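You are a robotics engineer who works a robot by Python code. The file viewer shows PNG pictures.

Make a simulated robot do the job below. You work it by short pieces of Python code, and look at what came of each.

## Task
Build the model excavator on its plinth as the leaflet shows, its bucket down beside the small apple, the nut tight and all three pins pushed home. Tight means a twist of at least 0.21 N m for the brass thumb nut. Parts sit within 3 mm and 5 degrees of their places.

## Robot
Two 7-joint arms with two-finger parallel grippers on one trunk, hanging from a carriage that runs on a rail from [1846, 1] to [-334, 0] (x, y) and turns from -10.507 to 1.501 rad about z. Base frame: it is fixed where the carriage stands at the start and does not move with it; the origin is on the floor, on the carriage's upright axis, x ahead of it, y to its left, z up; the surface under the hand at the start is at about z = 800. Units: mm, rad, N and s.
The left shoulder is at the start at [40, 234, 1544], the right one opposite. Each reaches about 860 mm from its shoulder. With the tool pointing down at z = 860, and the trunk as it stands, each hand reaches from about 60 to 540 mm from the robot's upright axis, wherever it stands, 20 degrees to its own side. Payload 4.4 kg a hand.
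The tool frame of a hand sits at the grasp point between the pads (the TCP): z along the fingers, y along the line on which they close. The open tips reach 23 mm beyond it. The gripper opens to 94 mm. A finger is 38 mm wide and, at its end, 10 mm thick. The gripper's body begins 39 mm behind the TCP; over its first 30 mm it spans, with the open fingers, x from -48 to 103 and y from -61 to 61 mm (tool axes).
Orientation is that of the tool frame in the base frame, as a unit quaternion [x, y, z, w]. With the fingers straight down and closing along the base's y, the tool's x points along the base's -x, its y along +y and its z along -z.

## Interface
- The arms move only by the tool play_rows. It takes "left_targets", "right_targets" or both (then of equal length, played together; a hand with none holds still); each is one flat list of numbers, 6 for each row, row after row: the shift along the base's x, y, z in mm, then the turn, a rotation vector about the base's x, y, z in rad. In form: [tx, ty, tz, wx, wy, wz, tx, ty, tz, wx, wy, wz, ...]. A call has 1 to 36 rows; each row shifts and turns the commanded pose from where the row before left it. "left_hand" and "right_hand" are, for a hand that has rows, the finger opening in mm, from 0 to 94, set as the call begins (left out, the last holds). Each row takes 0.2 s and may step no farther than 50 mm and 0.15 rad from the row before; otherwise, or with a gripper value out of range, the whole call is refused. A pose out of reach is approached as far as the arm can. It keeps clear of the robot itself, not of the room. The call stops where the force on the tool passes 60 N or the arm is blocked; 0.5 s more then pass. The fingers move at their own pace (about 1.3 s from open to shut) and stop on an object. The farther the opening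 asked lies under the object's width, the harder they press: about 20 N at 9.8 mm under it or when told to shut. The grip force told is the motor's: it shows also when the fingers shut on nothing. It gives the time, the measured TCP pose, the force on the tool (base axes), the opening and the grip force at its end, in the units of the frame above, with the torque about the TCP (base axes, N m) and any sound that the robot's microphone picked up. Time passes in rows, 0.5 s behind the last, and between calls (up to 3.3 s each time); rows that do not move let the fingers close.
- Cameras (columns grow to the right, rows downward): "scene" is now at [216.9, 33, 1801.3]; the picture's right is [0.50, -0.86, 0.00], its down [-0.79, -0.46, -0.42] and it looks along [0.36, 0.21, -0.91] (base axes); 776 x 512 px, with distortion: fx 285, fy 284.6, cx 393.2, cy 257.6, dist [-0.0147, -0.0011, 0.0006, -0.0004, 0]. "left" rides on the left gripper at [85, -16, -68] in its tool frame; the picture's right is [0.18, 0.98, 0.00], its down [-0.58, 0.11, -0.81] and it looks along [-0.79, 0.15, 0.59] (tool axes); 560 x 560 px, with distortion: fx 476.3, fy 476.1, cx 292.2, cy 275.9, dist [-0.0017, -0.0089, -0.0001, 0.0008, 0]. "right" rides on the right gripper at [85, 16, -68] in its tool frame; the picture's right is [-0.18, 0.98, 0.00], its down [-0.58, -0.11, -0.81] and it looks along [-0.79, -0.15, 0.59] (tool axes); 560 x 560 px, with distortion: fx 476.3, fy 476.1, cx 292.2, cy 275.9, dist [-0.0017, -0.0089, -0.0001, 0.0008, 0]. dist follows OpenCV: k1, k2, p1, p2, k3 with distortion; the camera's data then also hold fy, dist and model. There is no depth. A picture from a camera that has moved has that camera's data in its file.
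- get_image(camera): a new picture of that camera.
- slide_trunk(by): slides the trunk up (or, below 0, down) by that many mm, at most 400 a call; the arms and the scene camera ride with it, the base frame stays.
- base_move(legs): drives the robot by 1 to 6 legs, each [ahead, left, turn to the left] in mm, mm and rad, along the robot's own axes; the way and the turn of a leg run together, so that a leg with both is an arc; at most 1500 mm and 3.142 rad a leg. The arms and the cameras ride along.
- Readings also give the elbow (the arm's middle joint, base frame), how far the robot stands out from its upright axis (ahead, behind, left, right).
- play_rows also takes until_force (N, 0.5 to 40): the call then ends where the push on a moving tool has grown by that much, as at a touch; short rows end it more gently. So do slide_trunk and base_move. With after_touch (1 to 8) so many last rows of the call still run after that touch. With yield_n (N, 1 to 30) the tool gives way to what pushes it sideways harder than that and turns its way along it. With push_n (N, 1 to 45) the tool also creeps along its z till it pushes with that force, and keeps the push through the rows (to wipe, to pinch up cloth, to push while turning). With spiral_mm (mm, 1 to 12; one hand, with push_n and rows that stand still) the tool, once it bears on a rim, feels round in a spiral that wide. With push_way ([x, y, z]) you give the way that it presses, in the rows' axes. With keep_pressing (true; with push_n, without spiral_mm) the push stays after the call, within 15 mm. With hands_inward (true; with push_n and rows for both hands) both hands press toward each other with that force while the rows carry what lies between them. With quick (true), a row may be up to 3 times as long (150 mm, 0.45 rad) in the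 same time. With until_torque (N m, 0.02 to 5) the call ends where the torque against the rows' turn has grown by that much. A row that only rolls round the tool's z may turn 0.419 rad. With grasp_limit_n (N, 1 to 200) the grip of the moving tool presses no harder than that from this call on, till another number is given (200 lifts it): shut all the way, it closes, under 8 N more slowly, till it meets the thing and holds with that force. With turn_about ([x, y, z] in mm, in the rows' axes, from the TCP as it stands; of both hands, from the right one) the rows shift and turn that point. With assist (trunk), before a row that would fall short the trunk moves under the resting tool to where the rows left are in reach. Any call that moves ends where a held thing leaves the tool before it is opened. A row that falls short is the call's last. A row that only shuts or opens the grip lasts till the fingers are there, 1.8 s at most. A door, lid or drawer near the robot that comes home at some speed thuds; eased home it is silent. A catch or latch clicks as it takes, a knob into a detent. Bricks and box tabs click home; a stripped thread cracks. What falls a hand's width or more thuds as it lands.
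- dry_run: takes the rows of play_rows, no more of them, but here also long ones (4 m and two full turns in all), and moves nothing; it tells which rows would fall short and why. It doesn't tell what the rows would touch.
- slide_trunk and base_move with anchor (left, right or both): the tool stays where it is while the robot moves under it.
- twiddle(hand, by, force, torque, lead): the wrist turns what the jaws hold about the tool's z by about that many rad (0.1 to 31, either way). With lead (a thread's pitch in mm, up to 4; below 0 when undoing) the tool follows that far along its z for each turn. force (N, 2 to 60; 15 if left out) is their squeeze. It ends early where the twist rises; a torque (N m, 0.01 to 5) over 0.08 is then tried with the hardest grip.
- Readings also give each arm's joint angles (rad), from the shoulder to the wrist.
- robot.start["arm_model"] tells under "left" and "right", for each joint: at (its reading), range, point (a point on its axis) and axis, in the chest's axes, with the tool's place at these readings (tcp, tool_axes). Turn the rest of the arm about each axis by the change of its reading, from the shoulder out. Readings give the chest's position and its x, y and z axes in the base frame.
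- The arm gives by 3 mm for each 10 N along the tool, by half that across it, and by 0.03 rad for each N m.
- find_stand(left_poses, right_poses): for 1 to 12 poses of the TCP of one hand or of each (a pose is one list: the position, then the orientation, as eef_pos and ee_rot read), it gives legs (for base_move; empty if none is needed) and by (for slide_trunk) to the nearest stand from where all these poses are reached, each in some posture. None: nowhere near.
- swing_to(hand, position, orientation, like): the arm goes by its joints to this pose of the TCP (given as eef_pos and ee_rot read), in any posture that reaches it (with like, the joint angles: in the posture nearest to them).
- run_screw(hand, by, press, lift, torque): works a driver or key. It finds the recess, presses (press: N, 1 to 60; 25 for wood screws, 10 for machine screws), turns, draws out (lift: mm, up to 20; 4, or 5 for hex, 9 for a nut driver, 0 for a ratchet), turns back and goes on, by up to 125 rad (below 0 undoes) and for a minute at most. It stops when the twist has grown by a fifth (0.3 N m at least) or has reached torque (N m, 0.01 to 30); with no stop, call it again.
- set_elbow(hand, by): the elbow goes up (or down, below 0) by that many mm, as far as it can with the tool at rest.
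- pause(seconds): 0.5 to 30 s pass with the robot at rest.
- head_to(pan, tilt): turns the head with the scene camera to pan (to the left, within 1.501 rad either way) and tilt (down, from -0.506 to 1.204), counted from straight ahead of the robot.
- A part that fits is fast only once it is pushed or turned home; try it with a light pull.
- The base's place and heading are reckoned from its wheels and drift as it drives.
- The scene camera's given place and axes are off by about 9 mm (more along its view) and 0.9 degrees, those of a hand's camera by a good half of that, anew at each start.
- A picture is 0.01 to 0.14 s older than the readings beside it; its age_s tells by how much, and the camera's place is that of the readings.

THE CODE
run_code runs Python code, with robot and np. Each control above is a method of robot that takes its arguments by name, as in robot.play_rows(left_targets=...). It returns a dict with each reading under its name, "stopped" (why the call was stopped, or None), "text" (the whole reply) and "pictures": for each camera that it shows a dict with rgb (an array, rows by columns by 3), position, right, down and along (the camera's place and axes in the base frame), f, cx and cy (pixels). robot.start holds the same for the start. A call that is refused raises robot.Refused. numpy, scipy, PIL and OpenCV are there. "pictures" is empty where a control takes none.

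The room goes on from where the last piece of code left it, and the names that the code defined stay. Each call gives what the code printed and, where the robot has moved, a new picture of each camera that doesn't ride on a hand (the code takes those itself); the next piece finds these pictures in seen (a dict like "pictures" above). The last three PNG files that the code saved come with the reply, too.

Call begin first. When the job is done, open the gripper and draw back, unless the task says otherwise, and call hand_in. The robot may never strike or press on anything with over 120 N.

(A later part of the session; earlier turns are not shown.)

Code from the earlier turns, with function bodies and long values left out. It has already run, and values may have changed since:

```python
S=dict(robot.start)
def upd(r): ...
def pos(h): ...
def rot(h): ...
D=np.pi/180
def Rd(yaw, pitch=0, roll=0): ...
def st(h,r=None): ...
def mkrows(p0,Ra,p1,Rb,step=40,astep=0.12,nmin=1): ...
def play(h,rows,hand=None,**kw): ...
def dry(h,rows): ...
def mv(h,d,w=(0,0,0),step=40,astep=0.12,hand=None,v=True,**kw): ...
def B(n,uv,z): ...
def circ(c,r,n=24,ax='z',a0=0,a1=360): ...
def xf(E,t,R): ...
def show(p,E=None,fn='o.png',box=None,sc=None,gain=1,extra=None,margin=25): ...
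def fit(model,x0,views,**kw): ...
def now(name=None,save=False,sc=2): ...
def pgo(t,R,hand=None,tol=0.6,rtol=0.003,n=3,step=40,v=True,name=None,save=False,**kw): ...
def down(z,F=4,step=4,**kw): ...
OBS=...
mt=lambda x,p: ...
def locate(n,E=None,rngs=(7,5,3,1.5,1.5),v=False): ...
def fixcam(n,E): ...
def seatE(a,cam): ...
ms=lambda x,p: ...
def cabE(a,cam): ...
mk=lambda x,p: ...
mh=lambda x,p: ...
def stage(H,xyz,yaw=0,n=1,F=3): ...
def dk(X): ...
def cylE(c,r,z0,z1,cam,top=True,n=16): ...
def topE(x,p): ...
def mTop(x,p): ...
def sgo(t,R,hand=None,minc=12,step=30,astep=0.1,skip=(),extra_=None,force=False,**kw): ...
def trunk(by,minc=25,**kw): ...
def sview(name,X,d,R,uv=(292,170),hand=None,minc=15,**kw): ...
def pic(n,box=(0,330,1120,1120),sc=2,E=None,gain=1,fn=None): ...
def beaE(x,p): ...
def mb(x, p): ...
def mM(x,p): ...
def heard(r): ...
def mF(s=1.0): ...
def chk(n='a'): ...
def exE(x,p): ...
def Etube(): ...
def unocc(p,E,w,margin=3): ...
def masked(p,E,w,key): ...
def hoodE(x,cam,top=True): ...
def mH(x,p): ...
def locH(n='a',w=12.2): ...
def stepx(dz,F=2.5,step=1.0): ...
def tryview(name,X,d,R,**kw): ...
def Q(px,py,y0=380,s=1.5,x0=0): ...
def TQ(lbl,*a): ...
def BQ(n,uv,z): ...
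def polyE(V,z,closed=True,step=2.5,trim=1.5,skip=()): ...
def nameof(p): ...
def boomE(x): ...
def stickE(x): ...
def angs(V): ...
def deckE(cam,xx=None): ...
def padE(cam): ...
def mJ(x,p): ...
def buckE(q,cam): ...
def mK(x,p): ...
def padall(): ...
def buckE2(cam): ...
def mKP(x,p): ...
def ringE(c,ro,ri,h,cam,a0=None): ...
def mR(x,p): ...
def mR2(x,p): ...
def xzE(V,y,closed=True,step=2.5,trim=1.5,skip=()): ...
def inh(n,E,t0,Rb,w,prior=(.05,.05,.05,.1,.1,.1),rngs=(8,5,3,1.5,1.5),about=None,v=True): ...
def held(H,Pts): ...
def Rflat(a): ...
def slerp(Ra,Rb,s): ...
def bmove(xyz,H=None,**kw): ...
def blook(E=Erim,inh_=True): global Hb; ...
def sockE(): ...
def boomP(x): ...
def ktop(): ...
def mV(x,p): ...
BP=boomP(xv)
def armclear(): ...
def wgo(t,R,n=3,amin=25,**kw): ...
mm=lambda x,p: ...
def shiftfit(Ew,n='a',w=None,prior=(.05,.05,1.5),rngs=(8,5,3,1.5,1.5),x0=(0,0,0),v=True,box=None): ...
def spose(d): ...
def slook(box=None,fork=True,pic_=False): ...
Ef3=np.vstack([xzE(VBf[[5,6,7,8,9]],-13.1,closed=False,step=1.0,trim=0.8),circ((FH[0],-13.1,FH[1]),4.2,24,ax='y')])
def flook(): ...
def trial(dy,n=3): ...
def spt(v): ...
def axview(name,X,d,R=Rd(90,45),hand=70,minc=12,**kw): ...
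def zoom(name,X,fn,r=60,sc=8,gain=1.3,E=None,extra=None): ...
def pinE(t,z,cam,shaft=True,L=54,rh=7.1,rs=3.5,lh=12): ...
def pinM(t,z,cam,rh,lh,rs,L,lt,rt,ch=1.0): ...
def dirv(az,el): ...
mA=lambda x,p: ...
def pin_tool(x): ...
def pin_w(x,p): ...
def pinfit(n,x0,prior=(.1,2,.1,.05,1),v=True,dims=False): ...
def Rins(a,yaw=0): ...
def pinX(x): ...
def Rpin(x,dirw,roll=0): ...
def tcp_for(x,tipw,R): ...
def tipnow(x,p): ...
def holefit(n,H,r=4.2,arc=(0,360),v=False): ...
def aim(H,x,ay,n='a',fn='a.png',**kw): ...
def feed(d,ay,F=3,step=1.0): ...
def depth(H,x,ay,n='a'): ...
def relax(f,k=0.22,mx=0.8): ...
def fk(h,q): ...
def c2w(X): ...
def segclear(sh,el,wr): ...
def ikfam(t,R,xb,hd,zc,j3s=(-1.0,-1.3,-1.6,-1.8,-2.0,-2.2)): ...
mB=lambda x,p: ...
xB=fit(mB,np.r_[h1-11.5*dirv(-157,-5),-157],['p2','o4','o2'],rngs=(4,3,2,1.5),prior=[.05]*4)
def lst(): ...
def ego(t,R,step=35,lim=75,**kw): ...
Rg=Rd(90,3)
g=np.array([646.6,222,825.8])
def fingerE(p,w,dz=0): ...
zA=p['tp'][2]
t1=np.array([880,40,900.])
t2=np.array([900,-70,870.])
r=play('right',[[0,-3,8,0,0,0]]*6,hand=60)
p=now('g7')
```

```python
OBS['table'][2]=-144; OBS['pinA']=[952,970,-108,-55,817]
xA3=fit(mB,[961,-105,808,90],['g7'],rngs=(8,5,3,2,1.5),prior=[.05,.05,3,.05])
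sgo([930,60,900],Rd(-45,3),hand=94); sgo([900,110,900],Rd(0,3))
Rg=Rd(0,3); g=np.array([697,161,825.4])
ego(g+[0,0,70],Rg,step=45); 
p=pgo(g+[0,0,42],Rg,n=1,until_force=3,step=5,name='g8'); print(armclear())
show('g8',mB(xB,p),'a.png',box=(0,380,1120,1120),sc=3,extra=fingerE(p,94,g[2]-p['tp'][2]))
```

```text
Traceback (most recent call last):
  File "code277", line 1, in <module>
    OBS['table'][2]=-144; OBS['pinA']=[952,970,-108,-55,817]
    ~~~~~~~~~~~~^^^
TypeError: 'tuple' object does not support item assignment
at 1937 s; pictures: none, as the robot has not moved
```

```python
OBS['table']=(-300,2100,-144,440,801); OBS['pinA']=[952,970,-108,-55,817]
xA3=fit(mB,[961,-105,808,90],['g7'],rngs=(8,5,3,2,1.5),prior=[.05,.05,3,.05])
sgo([930,60,900],Rd(-45,3),hand=94); sgo([900,110,900],Rd(0,3))
Rg=Rd(0,3); g=np.array([697,161,825.4])
ego(g+[0,0,70],Rg,step=45); 
p=pgo(g+[0,0,42],Rg,n=1,until_force=3,step=5,name='g8'); print(armclear())
show('g8',mB(xB,p),'a.png',box=(0,380,1120,1120),sc=3,extra=fingerE(p,94,g[2]-p['tp'][2]))
```

```text
fit [ 960.887 -107.206  808.008   90.013] n 38 inl 0.87 med 0.19 
  at [697.6 160.2 895.2] arm ((83.6, 'boomL'), [830.0, -130.0, 1110.0]) j [0.49, 0.166, -1.606, 1.677, 0.438, -1.524, 2.075]
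  err [-1.25  0.18 -0.99] [-1.1  0.5 -5.7] mrad
  err [ 0.3  -0.51 -0.66] [ 3.  -6.6  3.8] mrad
((71.2, 'boomL'), [821.0, -131.0, 1104.0])
at 1950 s; pictures: scene, a.png
```

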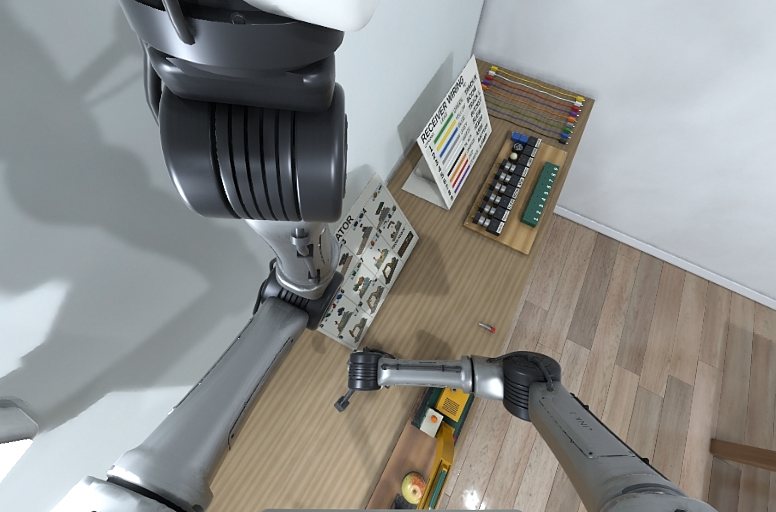

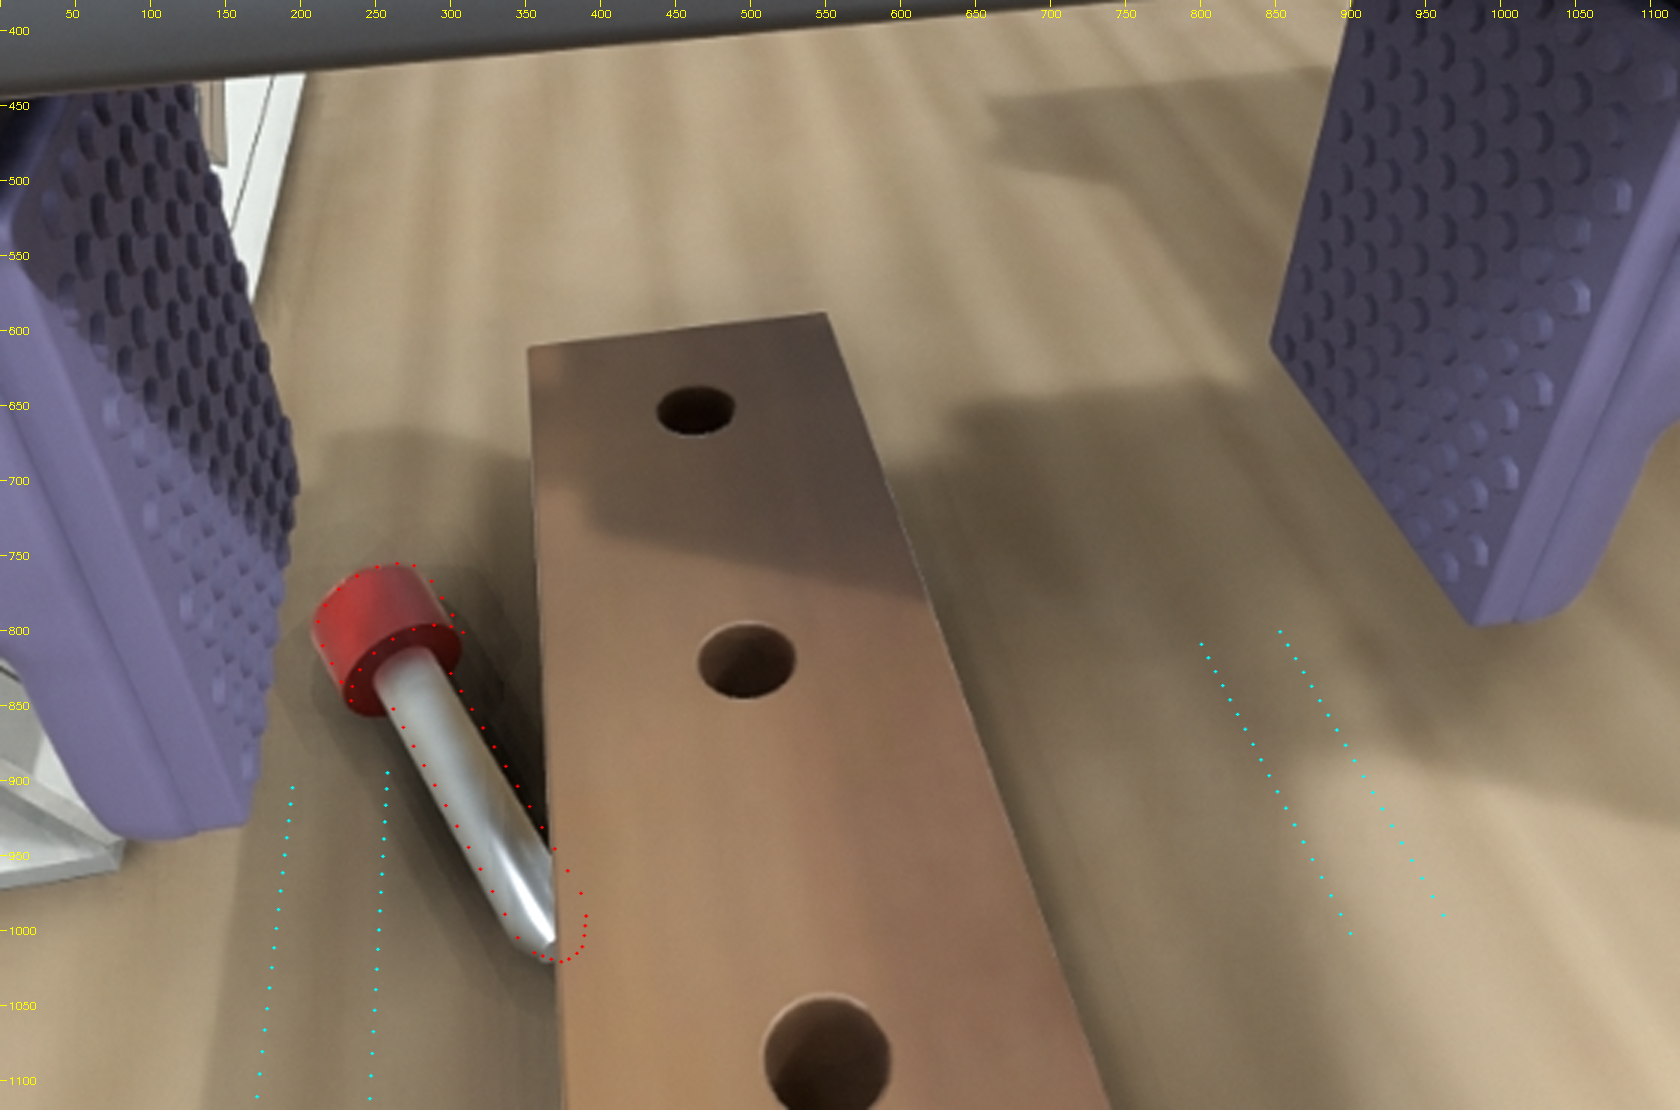

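```python
upd(robot.set_elbow(hand='right',by=40)); print(armclear())
down(830,step=5,F=3); print(armclear())
r=play('right',[[0,0,-1.2,0,0,0]]*8,until_force=3); heard(r)
play('right',[[0,0,0.6,0,0,0]]*2); p=now('g9'); print(p['tp'],armclear()); pic('g9',box=(0,380,700,1000),sc=3)
r=play('right',[[2,0,0,0,0,0]]*10,until_force=4); heard(r); p=now('g10'); pic('g10',box=(0,380,700,1000),sc=3)
```

```text
((101.2, 'cabm'), [862.0, -89.0, 1140.0])
((80.8, 'cabm'), [852.0, -87.0, 1133.0])
   stop [] F [-0.3, 0.0, -0.4] T [0.03, 0.0, 0.01] pos [696.9 162.5 823.6] w 93.8
[697.005 161.249 825.161] ((76.6, 'cabm'), [847.0, -87.0, 1128.0])
   ran [] F [0.1, 1.1, -0.3] T [0.05, 0.04, -0.01] pos [717.  161.7 824.2] w 93.8
at 1959 s; pictures: scene, g9.png, g10.png
```

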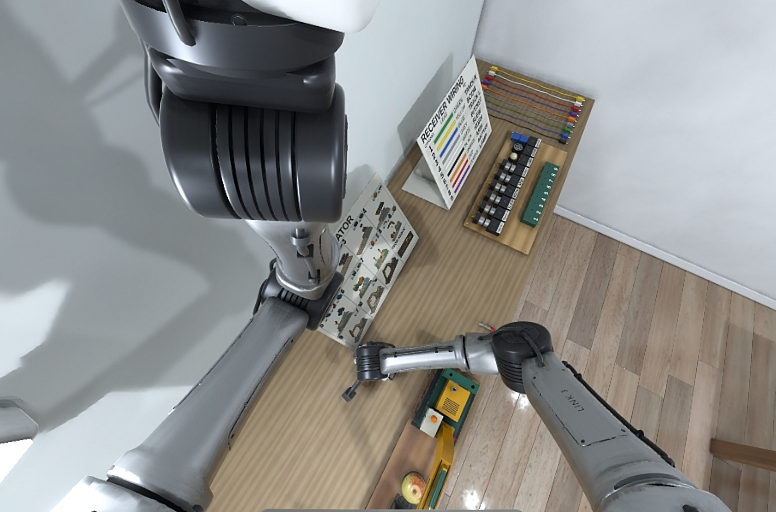

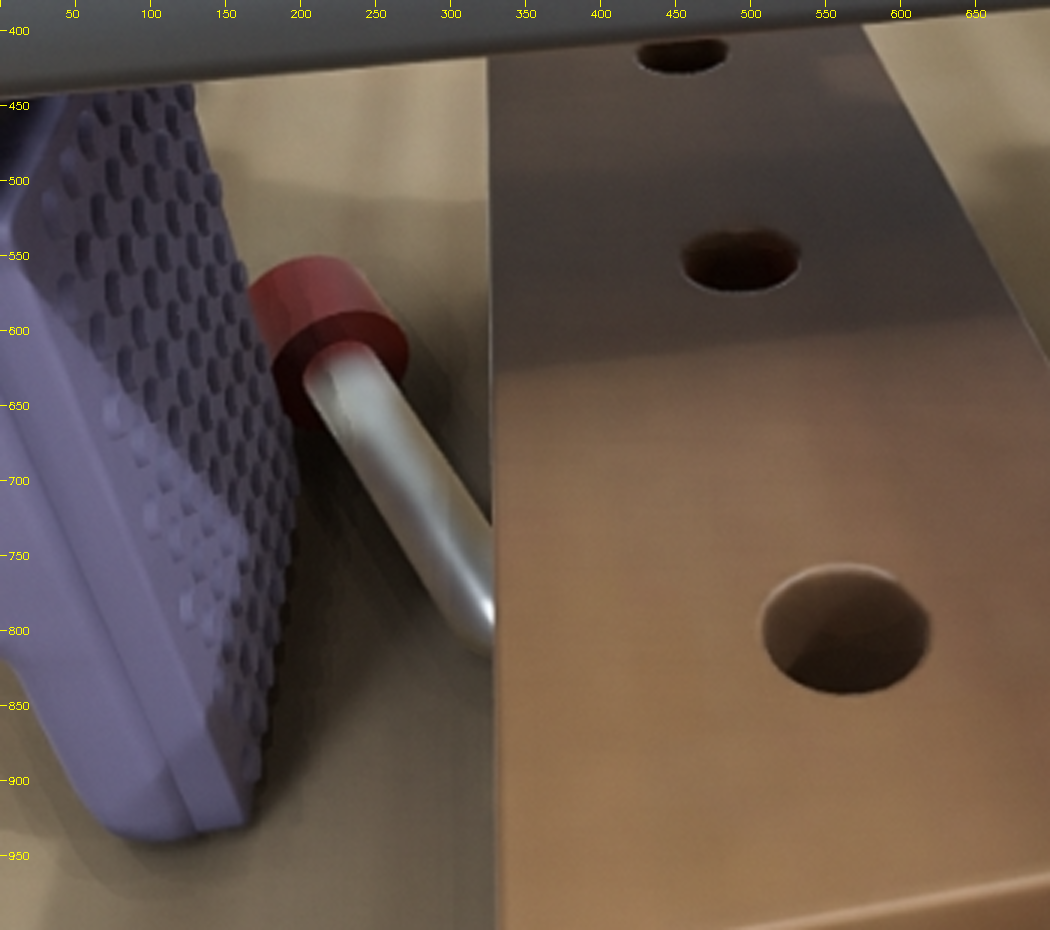

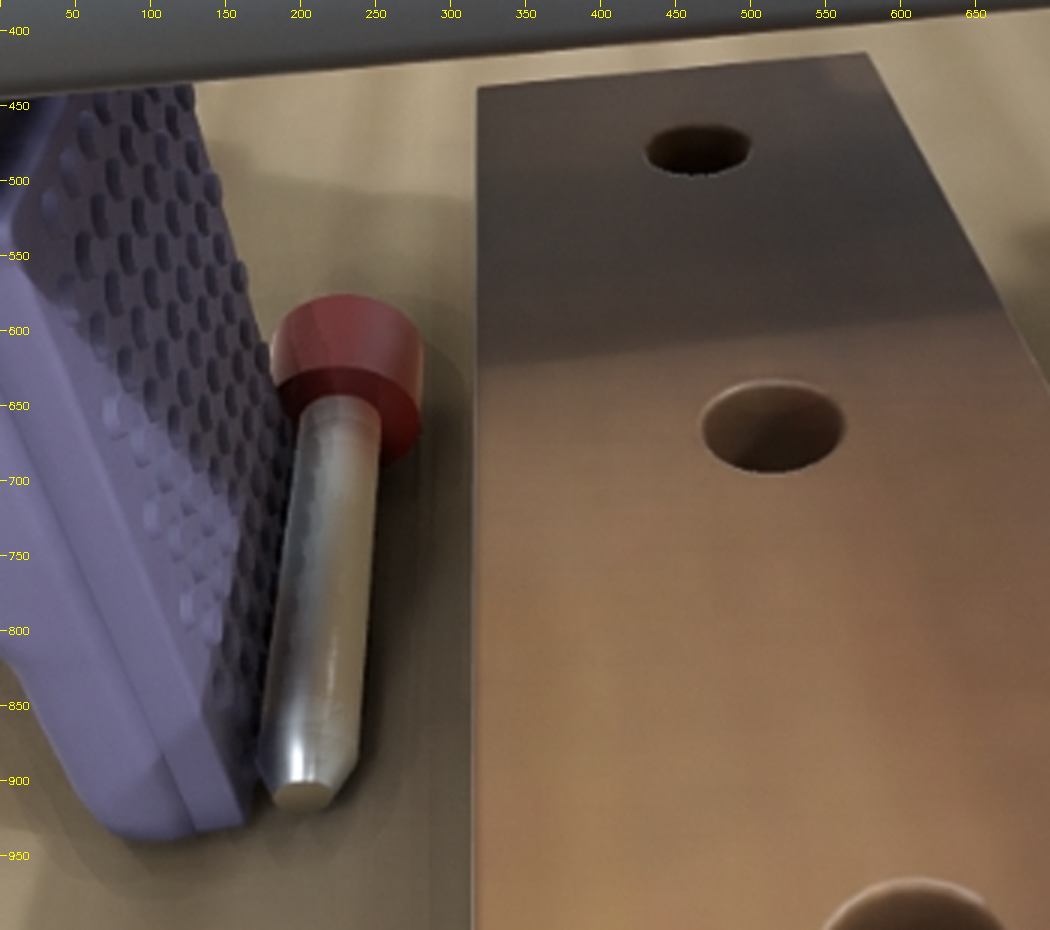

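```python
r=play('right',[[3,-0.1,0.02,0,0,0]]*23,until_force=4); heard(r); p=now('g11'); pic('g11',box=(0,380,700,1000),sc=3); print(armclear())
xB2=fit(mB,np.r_[p['tp'][0]+31,p['tp'][1]+43,808,180],['g11'],rngs=(8,5,3,2,1.5),prior=[.05,.05,3,.05]); print(xB2-np.r_[p['tp'],0])
```

```text
ran [] F [-0.4, 0.2, -0.4] T [0.02, 0.0, 0.01] pos [786.7 159.1 824.5] w 93.8
((96.8, 'cw'), [885.0, -103.0, 1151.0])
fit [818.621 201.785 808.007 178.947] n 42 inl 0.64 med 0.33 
[ 32.468  43.289 -17.22  178.947]
at 1964 s; pictures: scene, g11.png
```

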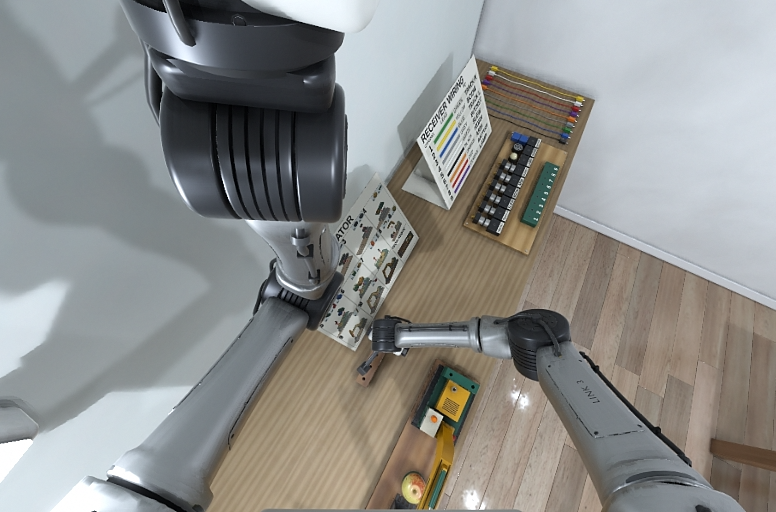

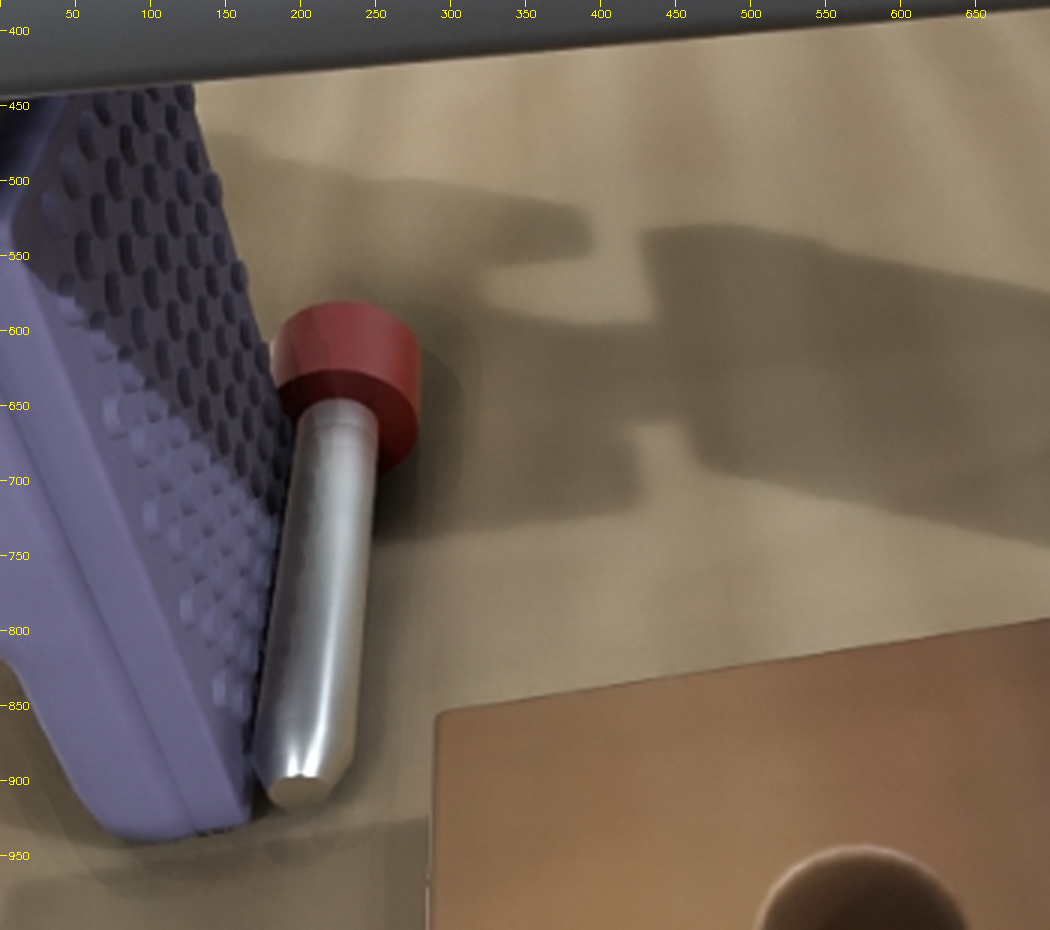

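```python
B('g11',(290,856),833.7)
play('right',[[0,0.6,0,0,0,0]]*2+[[-1.5,0,0,0,0,0]]*3)
r=play('right',[[0]*6]*12,hand=0,grasp_limit_n=7); heard(r)
r=play('right',[[0]*6]*3,hand=0,grasp_limit_n=14); heard(r)
p=now('g12'); print(p['tp'])
if 5<S['right_grip_width']<8:
    r=play('right',[[0,0,2,0,0,0]]*5+[[3,-2,8,0,0,0]]*5); heard(r)
now('g12'); pic('g12',box=(200,380,900,1000),sc=3)
```

```text
[749.016 188.082 833.7  ]
   ran [] F [0.1, 0.8, -0.4] T [-0.03, -0.01, -0.02] pos [781.4 160.1 824.5] w 6.1
   ran [] F [-0.9, -0.6, 0.3] T [0.0, 0.0, 0.01] pos [781.4 160.1 824.5] w 5.9
[780.919 159.823 825.211]
   ran [] F [0.6, 0.5, -0.5] T [0.01, -0.02, 0.0] pos [797.5 149.7 875.5] w 5.9
at 1977 s; pictures: scene, g12.png
```

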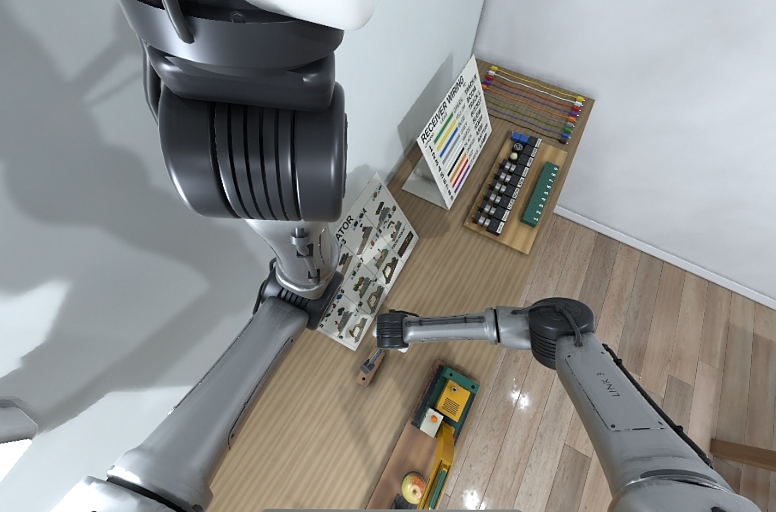

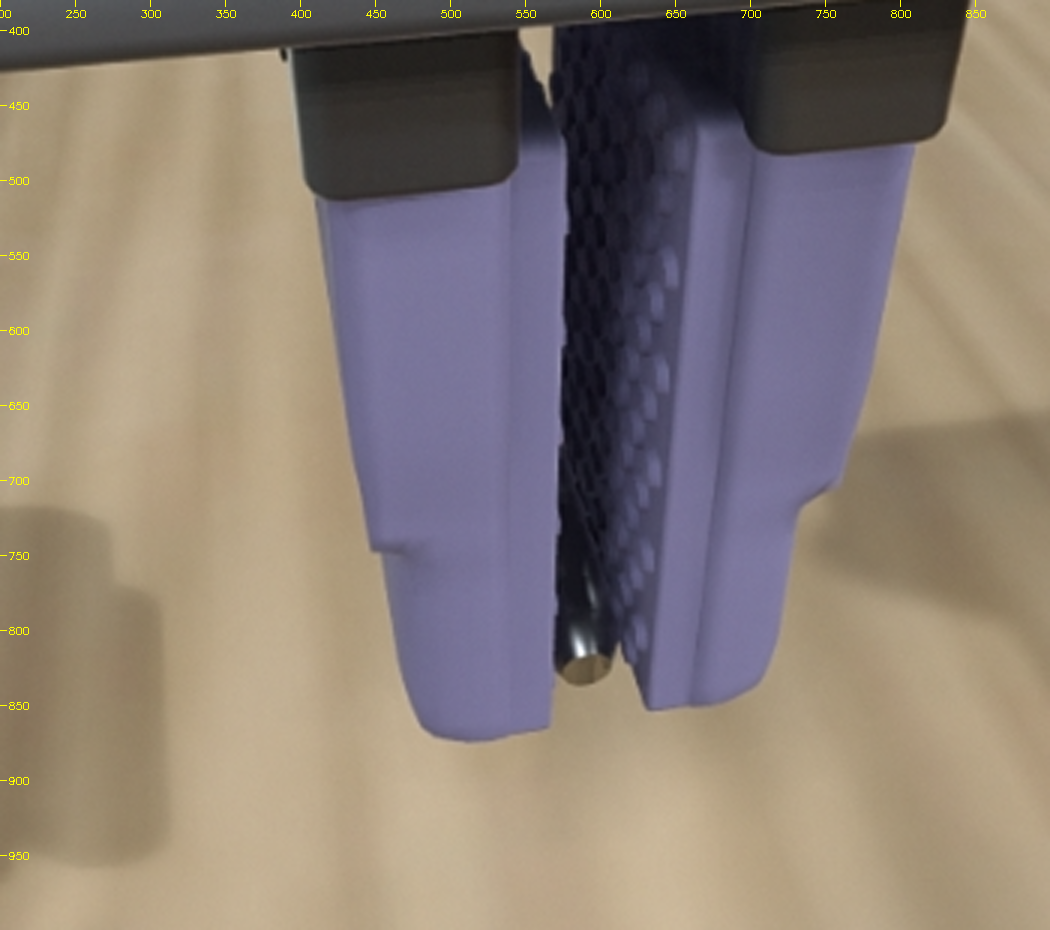

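```python
OBS.pop('pins')
ego([900,110,880],Rd(0,3),step=50)
for yw,y in((-45,80),(-90,40)): sgo([900,y,875],Rd(yw,3))
ego([900,-70,855],Rd(-90,3),step=60)
down(831,step=5,F=3)
r=play('right',[[0,0,-0.8,0,0,0]]*12,until_force=2.5); heard(r); mF(0.5)
r=play('right',[[0]*6]*4,hand=10.5); heard(r); mF(0.5)
r=play('right',[[0]*6]*3,hand=20); 
r=play('right',[[0,0,3,0,0,0]]*5); r=play('right',[[4,4,10,0,0,0]]*7,hand=94); mF(1); p=now('g13'); pic('g13',box=(0,380,1120,1120),sc=3)
xB3=fit(mB,[900,-107,808,90],['g13'],rngs=(10,6,3,2,1.5),prior=[.05,.05,3,.05]); OBS['pinB']=[891,909,-108,-55,817]
```

```text
at [901.3 110.6 878.5] arm ((145.3, 'cw'), [953.0, -166.0, 1205.0]) j [0.867, 0.405, -1.798, 1.527, 0.826, -1.133, 1.881]
  at [899.8 -71.2 856.2] arm ((90.0, 'cw'), [747.0, -340.0, 1109.0]) j [-0.058, 0.538, -0.607, 1.738, 0.384, -1.426, 2.69]
   stop [] F [-0.6, 0.5, -0.4] T [0.01, 0.03, -0.02] pos [899.  -71.6 826.3] w 5.9
mean F [-0.7, 0.0, 0.1] [0.03, 0.02, 0.01]
   ran [] F [0.2, 0.7, 0.7] T [0.01, 0.0, 0.0] pos [900.7 -70.2 824.4] w 10.7
mean F [-0.7, -0.1, 0.4] [0.0, -0.01, -0.01]
mean F [0.2, -0.1, 0.2] [0.01, 0.03, -0.02]
fit [ 900.074 -106.096  808.029   90.427] n 54 inl 0.89 med 0.24
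at 1998 s; pictures: scene, g13.png
```

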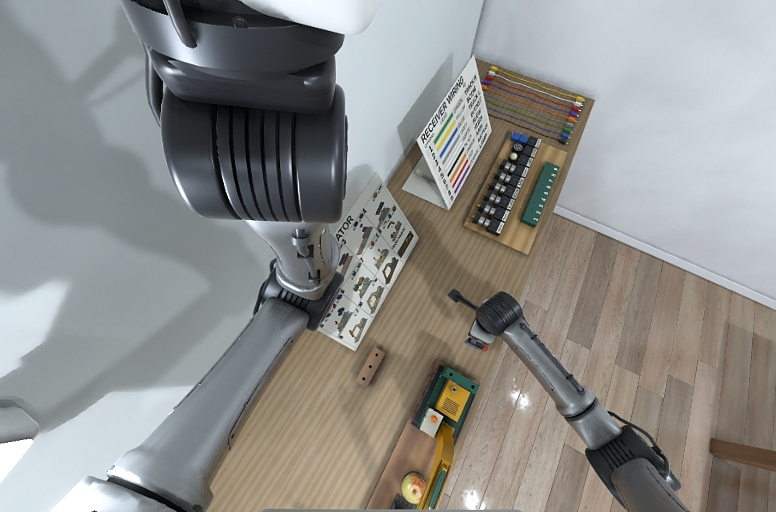

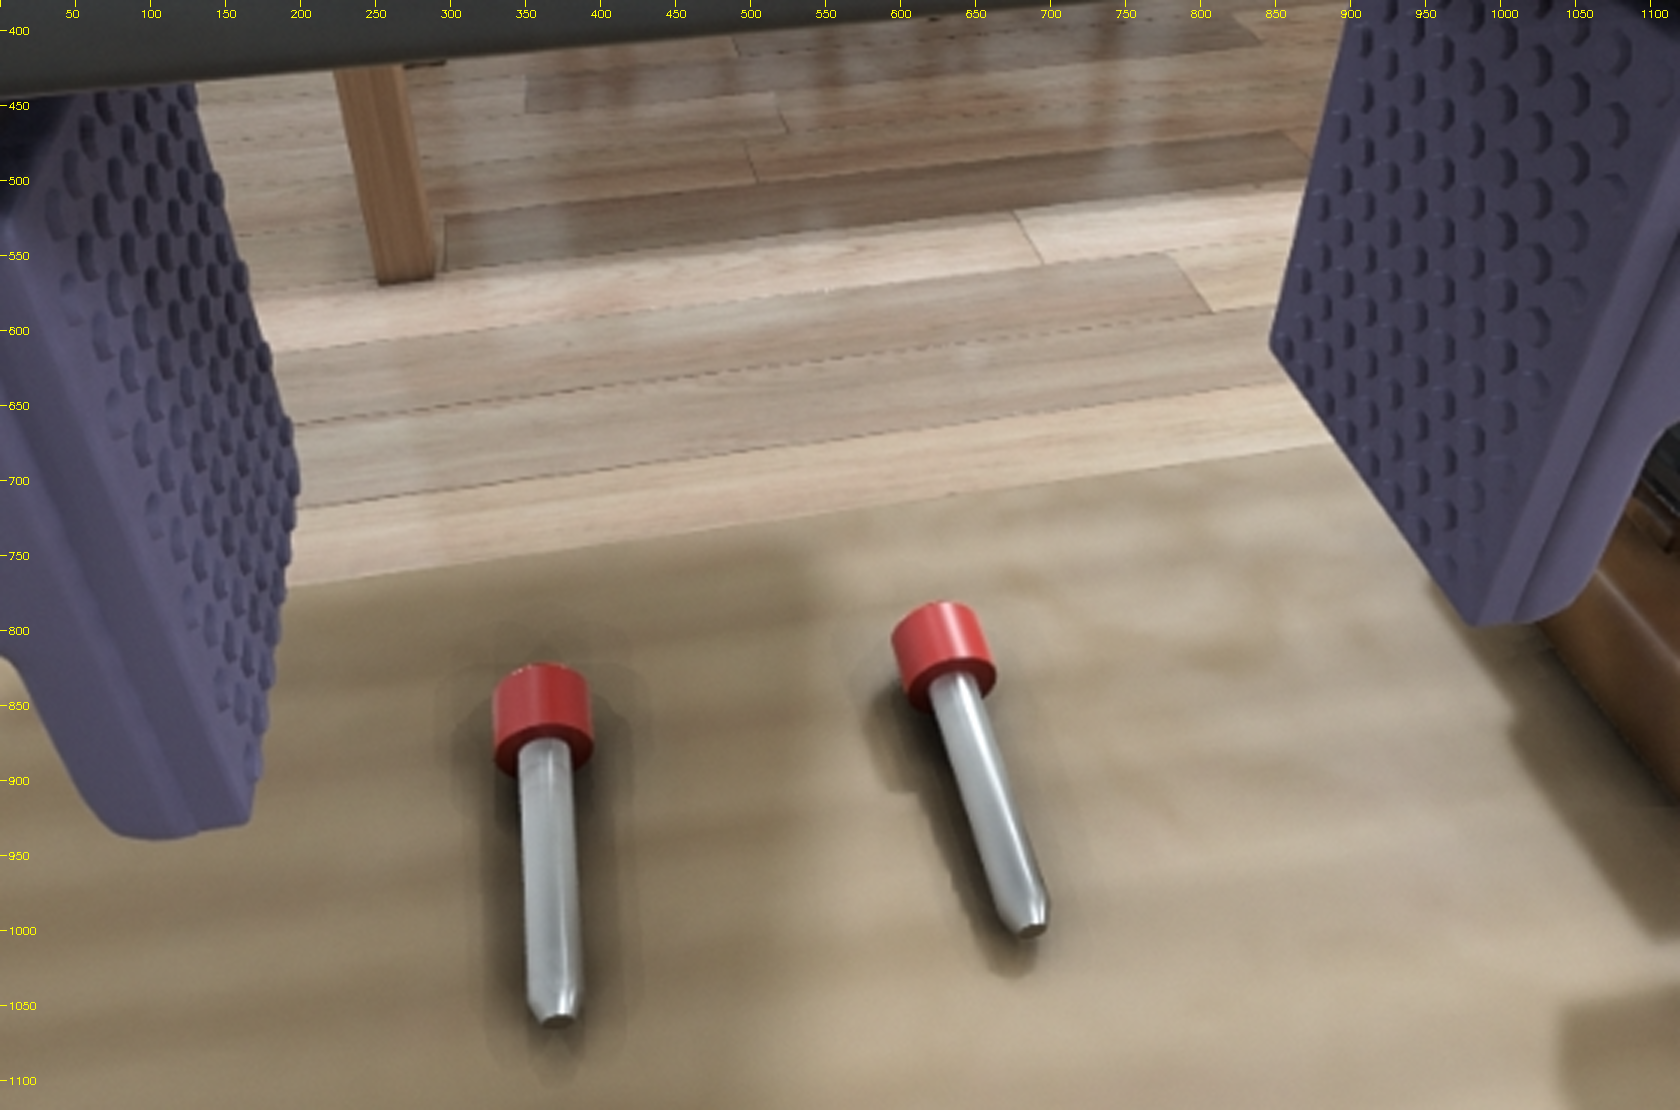

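```python
ego([960,-100,960],Rd(-45,0),step=60); ego([1000,-200,1000],Rd(10,0),step=60)
r=upd(robot.base_move(legs=[[0,0,-0.494]])); print(r['stopped'],S['robot x, y, heading'],pos('right'))
r=upd(robot.base_move(legs=[[130,0,0]])); print(r['stopped'],S['robot x, y, heading'],pos('right'))
sgo([915,-280,1020],Rd(0,0,60),hand=30)
sgo([910,-240,960],Rins(9)); print(armclear(),S['right_joint angles'])
sgo([900,-150,865],Rins(9)); mF(0.5); p=now('g14')
show('g14',np.vstack([mB(xB3,p),mB(xA3,p)]),'a.png',box=(0,380,1120,1120),sc=3); print(armclear())
```

```text
at [958.8 -99.3 959.3] arm ((208.6, 'cw'), [830.0, -396.0, 1177.0]) j [0.093, 0.827, -0.66, 1.958, 0.686, -1.477, 2.009]
  at [1001.  -199.1  999.7] arm ((283.6, 'cw'), [860.0, -466.0, 1290.0]) j [0.119, 1.196, -0.719, 1.979, 0.956, -1.232, 1.0]
None [509.7, 1.0, -0.001] [ 845.7 -407.6 1000.4]
None [642.4, -1.5, -0.008] [ 970.8 -407.4 1000.9]
((259.8, 'table'), [692.0, -516.0, 1197.0]) [-0.044, 0.92, -0.791, 1.587, 2.506, -1.016, 0.923]
mean F [0.2, -0.3, 0.2] [0.0, -0.03, 0.0]
((134.0, 'table'), [703.0, -434.0, 1123.0])
at 2018 s; pictures: scene, a.png
```

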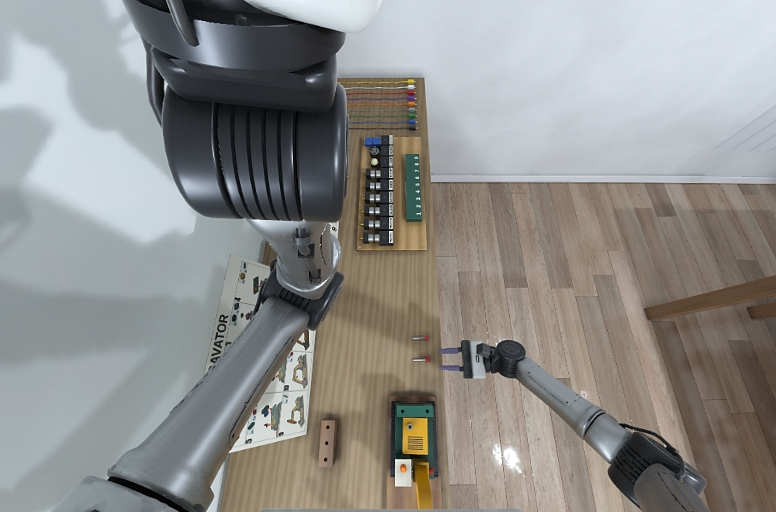

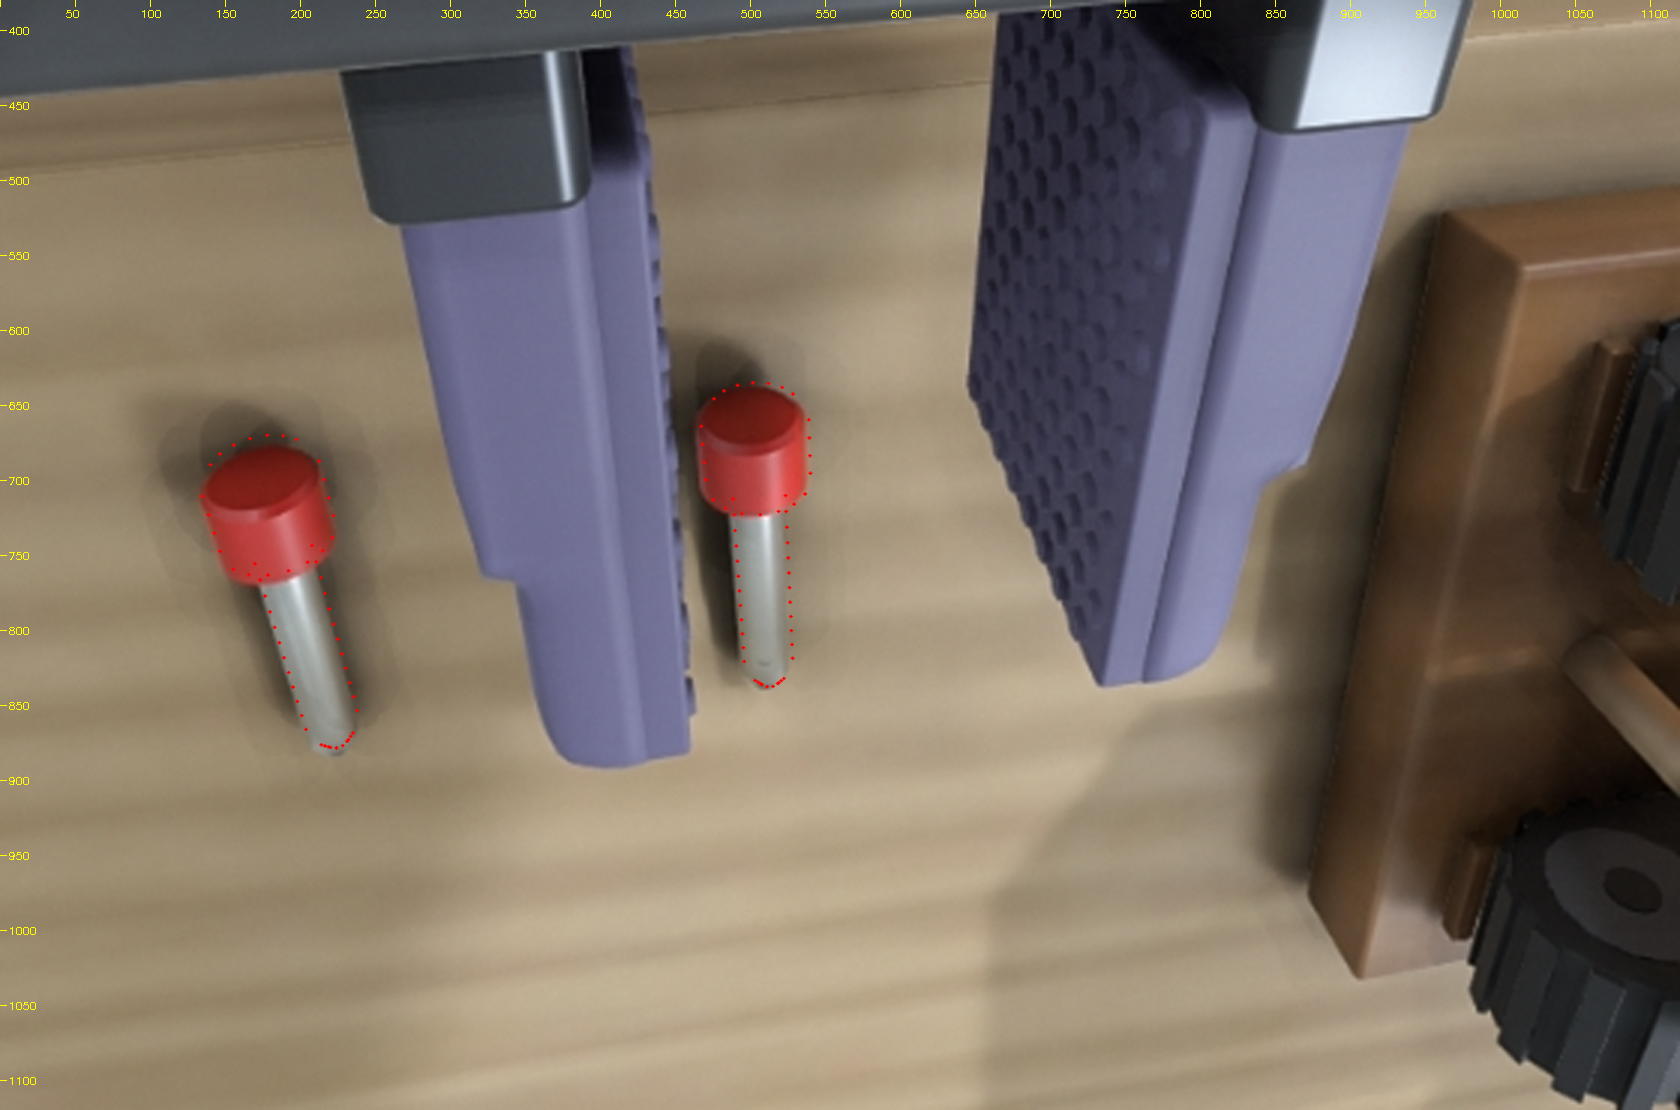

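```python
def takepin(x0,key,nm):
    x=fit(mB,x0,[nm],rngs=(6,4,2,1.5),prior=[.05,.05,3,.05]); R=Rins(9,x[3]-90); g=np.array([x[0],x[1]-10.2,823.9])
    sgo(g+[0,0,22],R,minc=5,skip=(key,),step=10,until_force=4); mF(0.5); p=now('a')
    x=fit(mB,x,['a'],rngs=(4,3,2,1.5),prior=[.05,.05,3,.05]); g=np.array([x[0],x[1]-10.2,823.9]); e=g-p['tp']; print(e)
    r=mv('right',[e[0],e[1],e[2]+4],step=4,until_force=3,v=False); heard(r)
    r=play('right',[[0,0,-1,0,0,0]]*7,until_force=3); heard(r)
    play('right',[[0,0,0.5,0,0,0]]*2); p=now('a'); print(p['tp'],p['tR'].T@(x[:3]-p['tp']))
    r=play('right',[[0]*6]*6,hand=0,grasp_limit_n=200); heard(r); print(S['right_gripper_force'])
    r=play('right',[[0,0,3,0,0,0]]*4+[[0,0,10,0,0,0]]*4); heard(r); OBS.pop(key); mF(0.5); now('a')
    xx,E=pinfit('a',[-14,0,12.6,4,0],prior=(.5,2,.1,.3,1)); show('a',E,'a.png',box=(440,540,720,960),sc=6,gain=1.3); return xx
xP=takepin(xB3,'pinB','g14')
```

```text
fit [ 900.847 -105.712  808.028   90.622] n 53 inl 0.96 med 0.17 
mean F [-0.4, 0.3, 0.0] [0.01, 0.0, -0.01]
fit [ 899.838 -107.759  807.958   90.836] n 55 inl 0.82 med 0.18 
[  0.191  -0.654 -20.398]
   ran [] F [0.0, 0.5, -0.4] T [-0.02, 0.02, -0.01] pos [ 900.2 -117.4  828.6] w 29.9
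   stop [] F [-0.3, -0.9, 0.7] T [-0.03, 0.0, 0.0] pos [ 900.5 -117.   821.9] w 29.9
[ 899.477 -116.53   822.398] [-12.92    0.471  10.883]
   ran [] F [-0.5, -0.3, -1.2] T [-0.01, 0.01, -0.02] pos [ 900.  -115.9  822.2] w 13.0
19.5
   ran [] F [0.5, -0.1, -1.0] T [0.05, -0.02, -0.04] pos [ 899.1 -118.2  874.6] w 13.0
mean F [-0.7, 0.7, 0.2] [0.01, 0.0, 0.01]
fit [-13.669   0.037  13.353   4.152   0.474] n 18 inl 0.78 med 0.34
at 2031 s; pictures: scene, a.png
```

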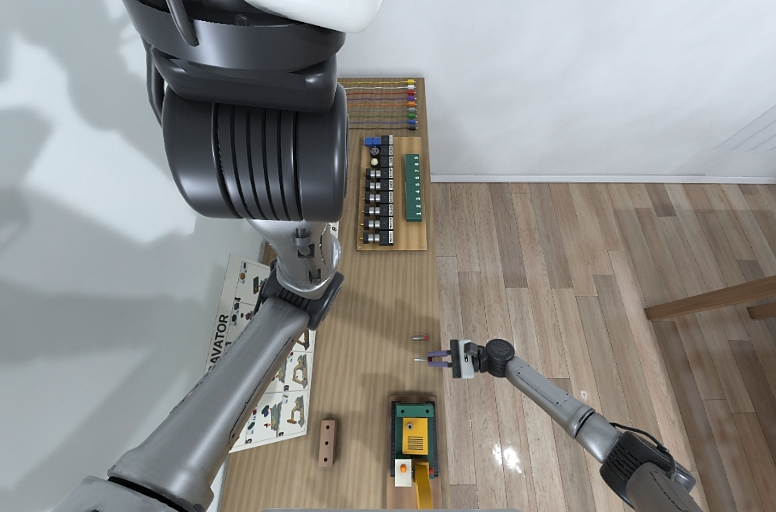

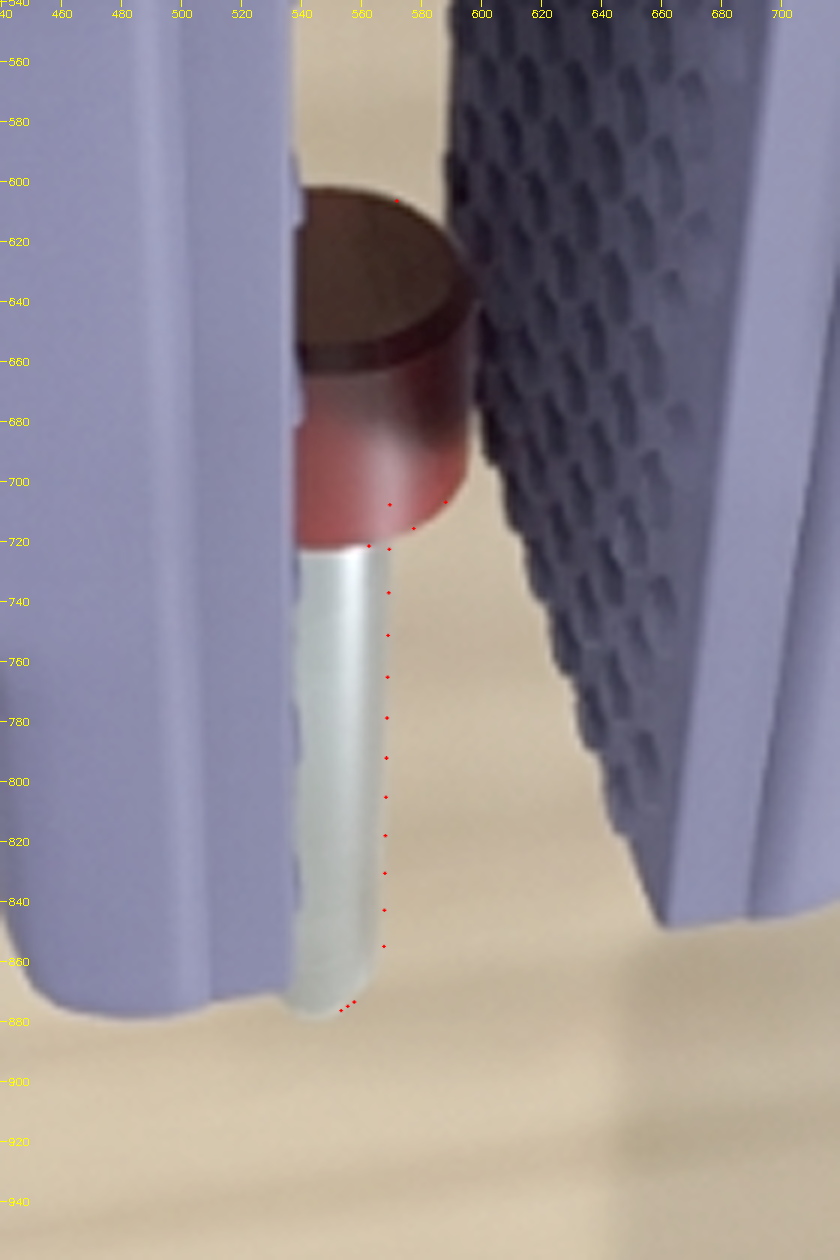

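```python
sgo([905,-250,1000],Rins(5),extra_=pinX(xP))
r=upd(robot.base_move(legs=[[-445,0,0]])); print(r['stopped'],S['robot x, y, heading'],pos('right'))
ayb=BP[1][:,1].copy(); ayb[2]=0; ayb/=np.linalg.norm(ayb); print(ayb)
H2=np.array([467.6,-75.3,1026.4]); R2=Rpin(xP,ayb)
sgo(tcp_for(xP,H2-ayb*45+[0,0,25],R2),R2,extra_=pinX(xP),minc=8); mF(0.5); now('q5')
sgo(tcp_for(xP,H2-ayb*16,R2),R2,extra_=pinX(xP),minc=5,step=8,until_force=3); mF(0.5); p=now('q6'); print(armclear())
for n in('q5','q6'): show(n,circ(H2,4.1,ax='y'),n+'.png',box=(300,700,800,1120),sc=5,gain=1.3,extra=xf(Ef3,*BP))
```

```text
None [200.5, 0.8, -0.003] [ 466.9 -248.9 1000.8]
[0.013 1.    0.   ]
mean F [0.3, 0.3, 0.0] [-0.02, 0.04, 0.0]
mean F [-0.7, 0.3, 0.6] [0.02, 0.03, 0.0]
((181.5, 'boomU'), [249.0, -519.0, 1193.0])
at 2041 s; pictures: scene, q5.png, q6.png
```

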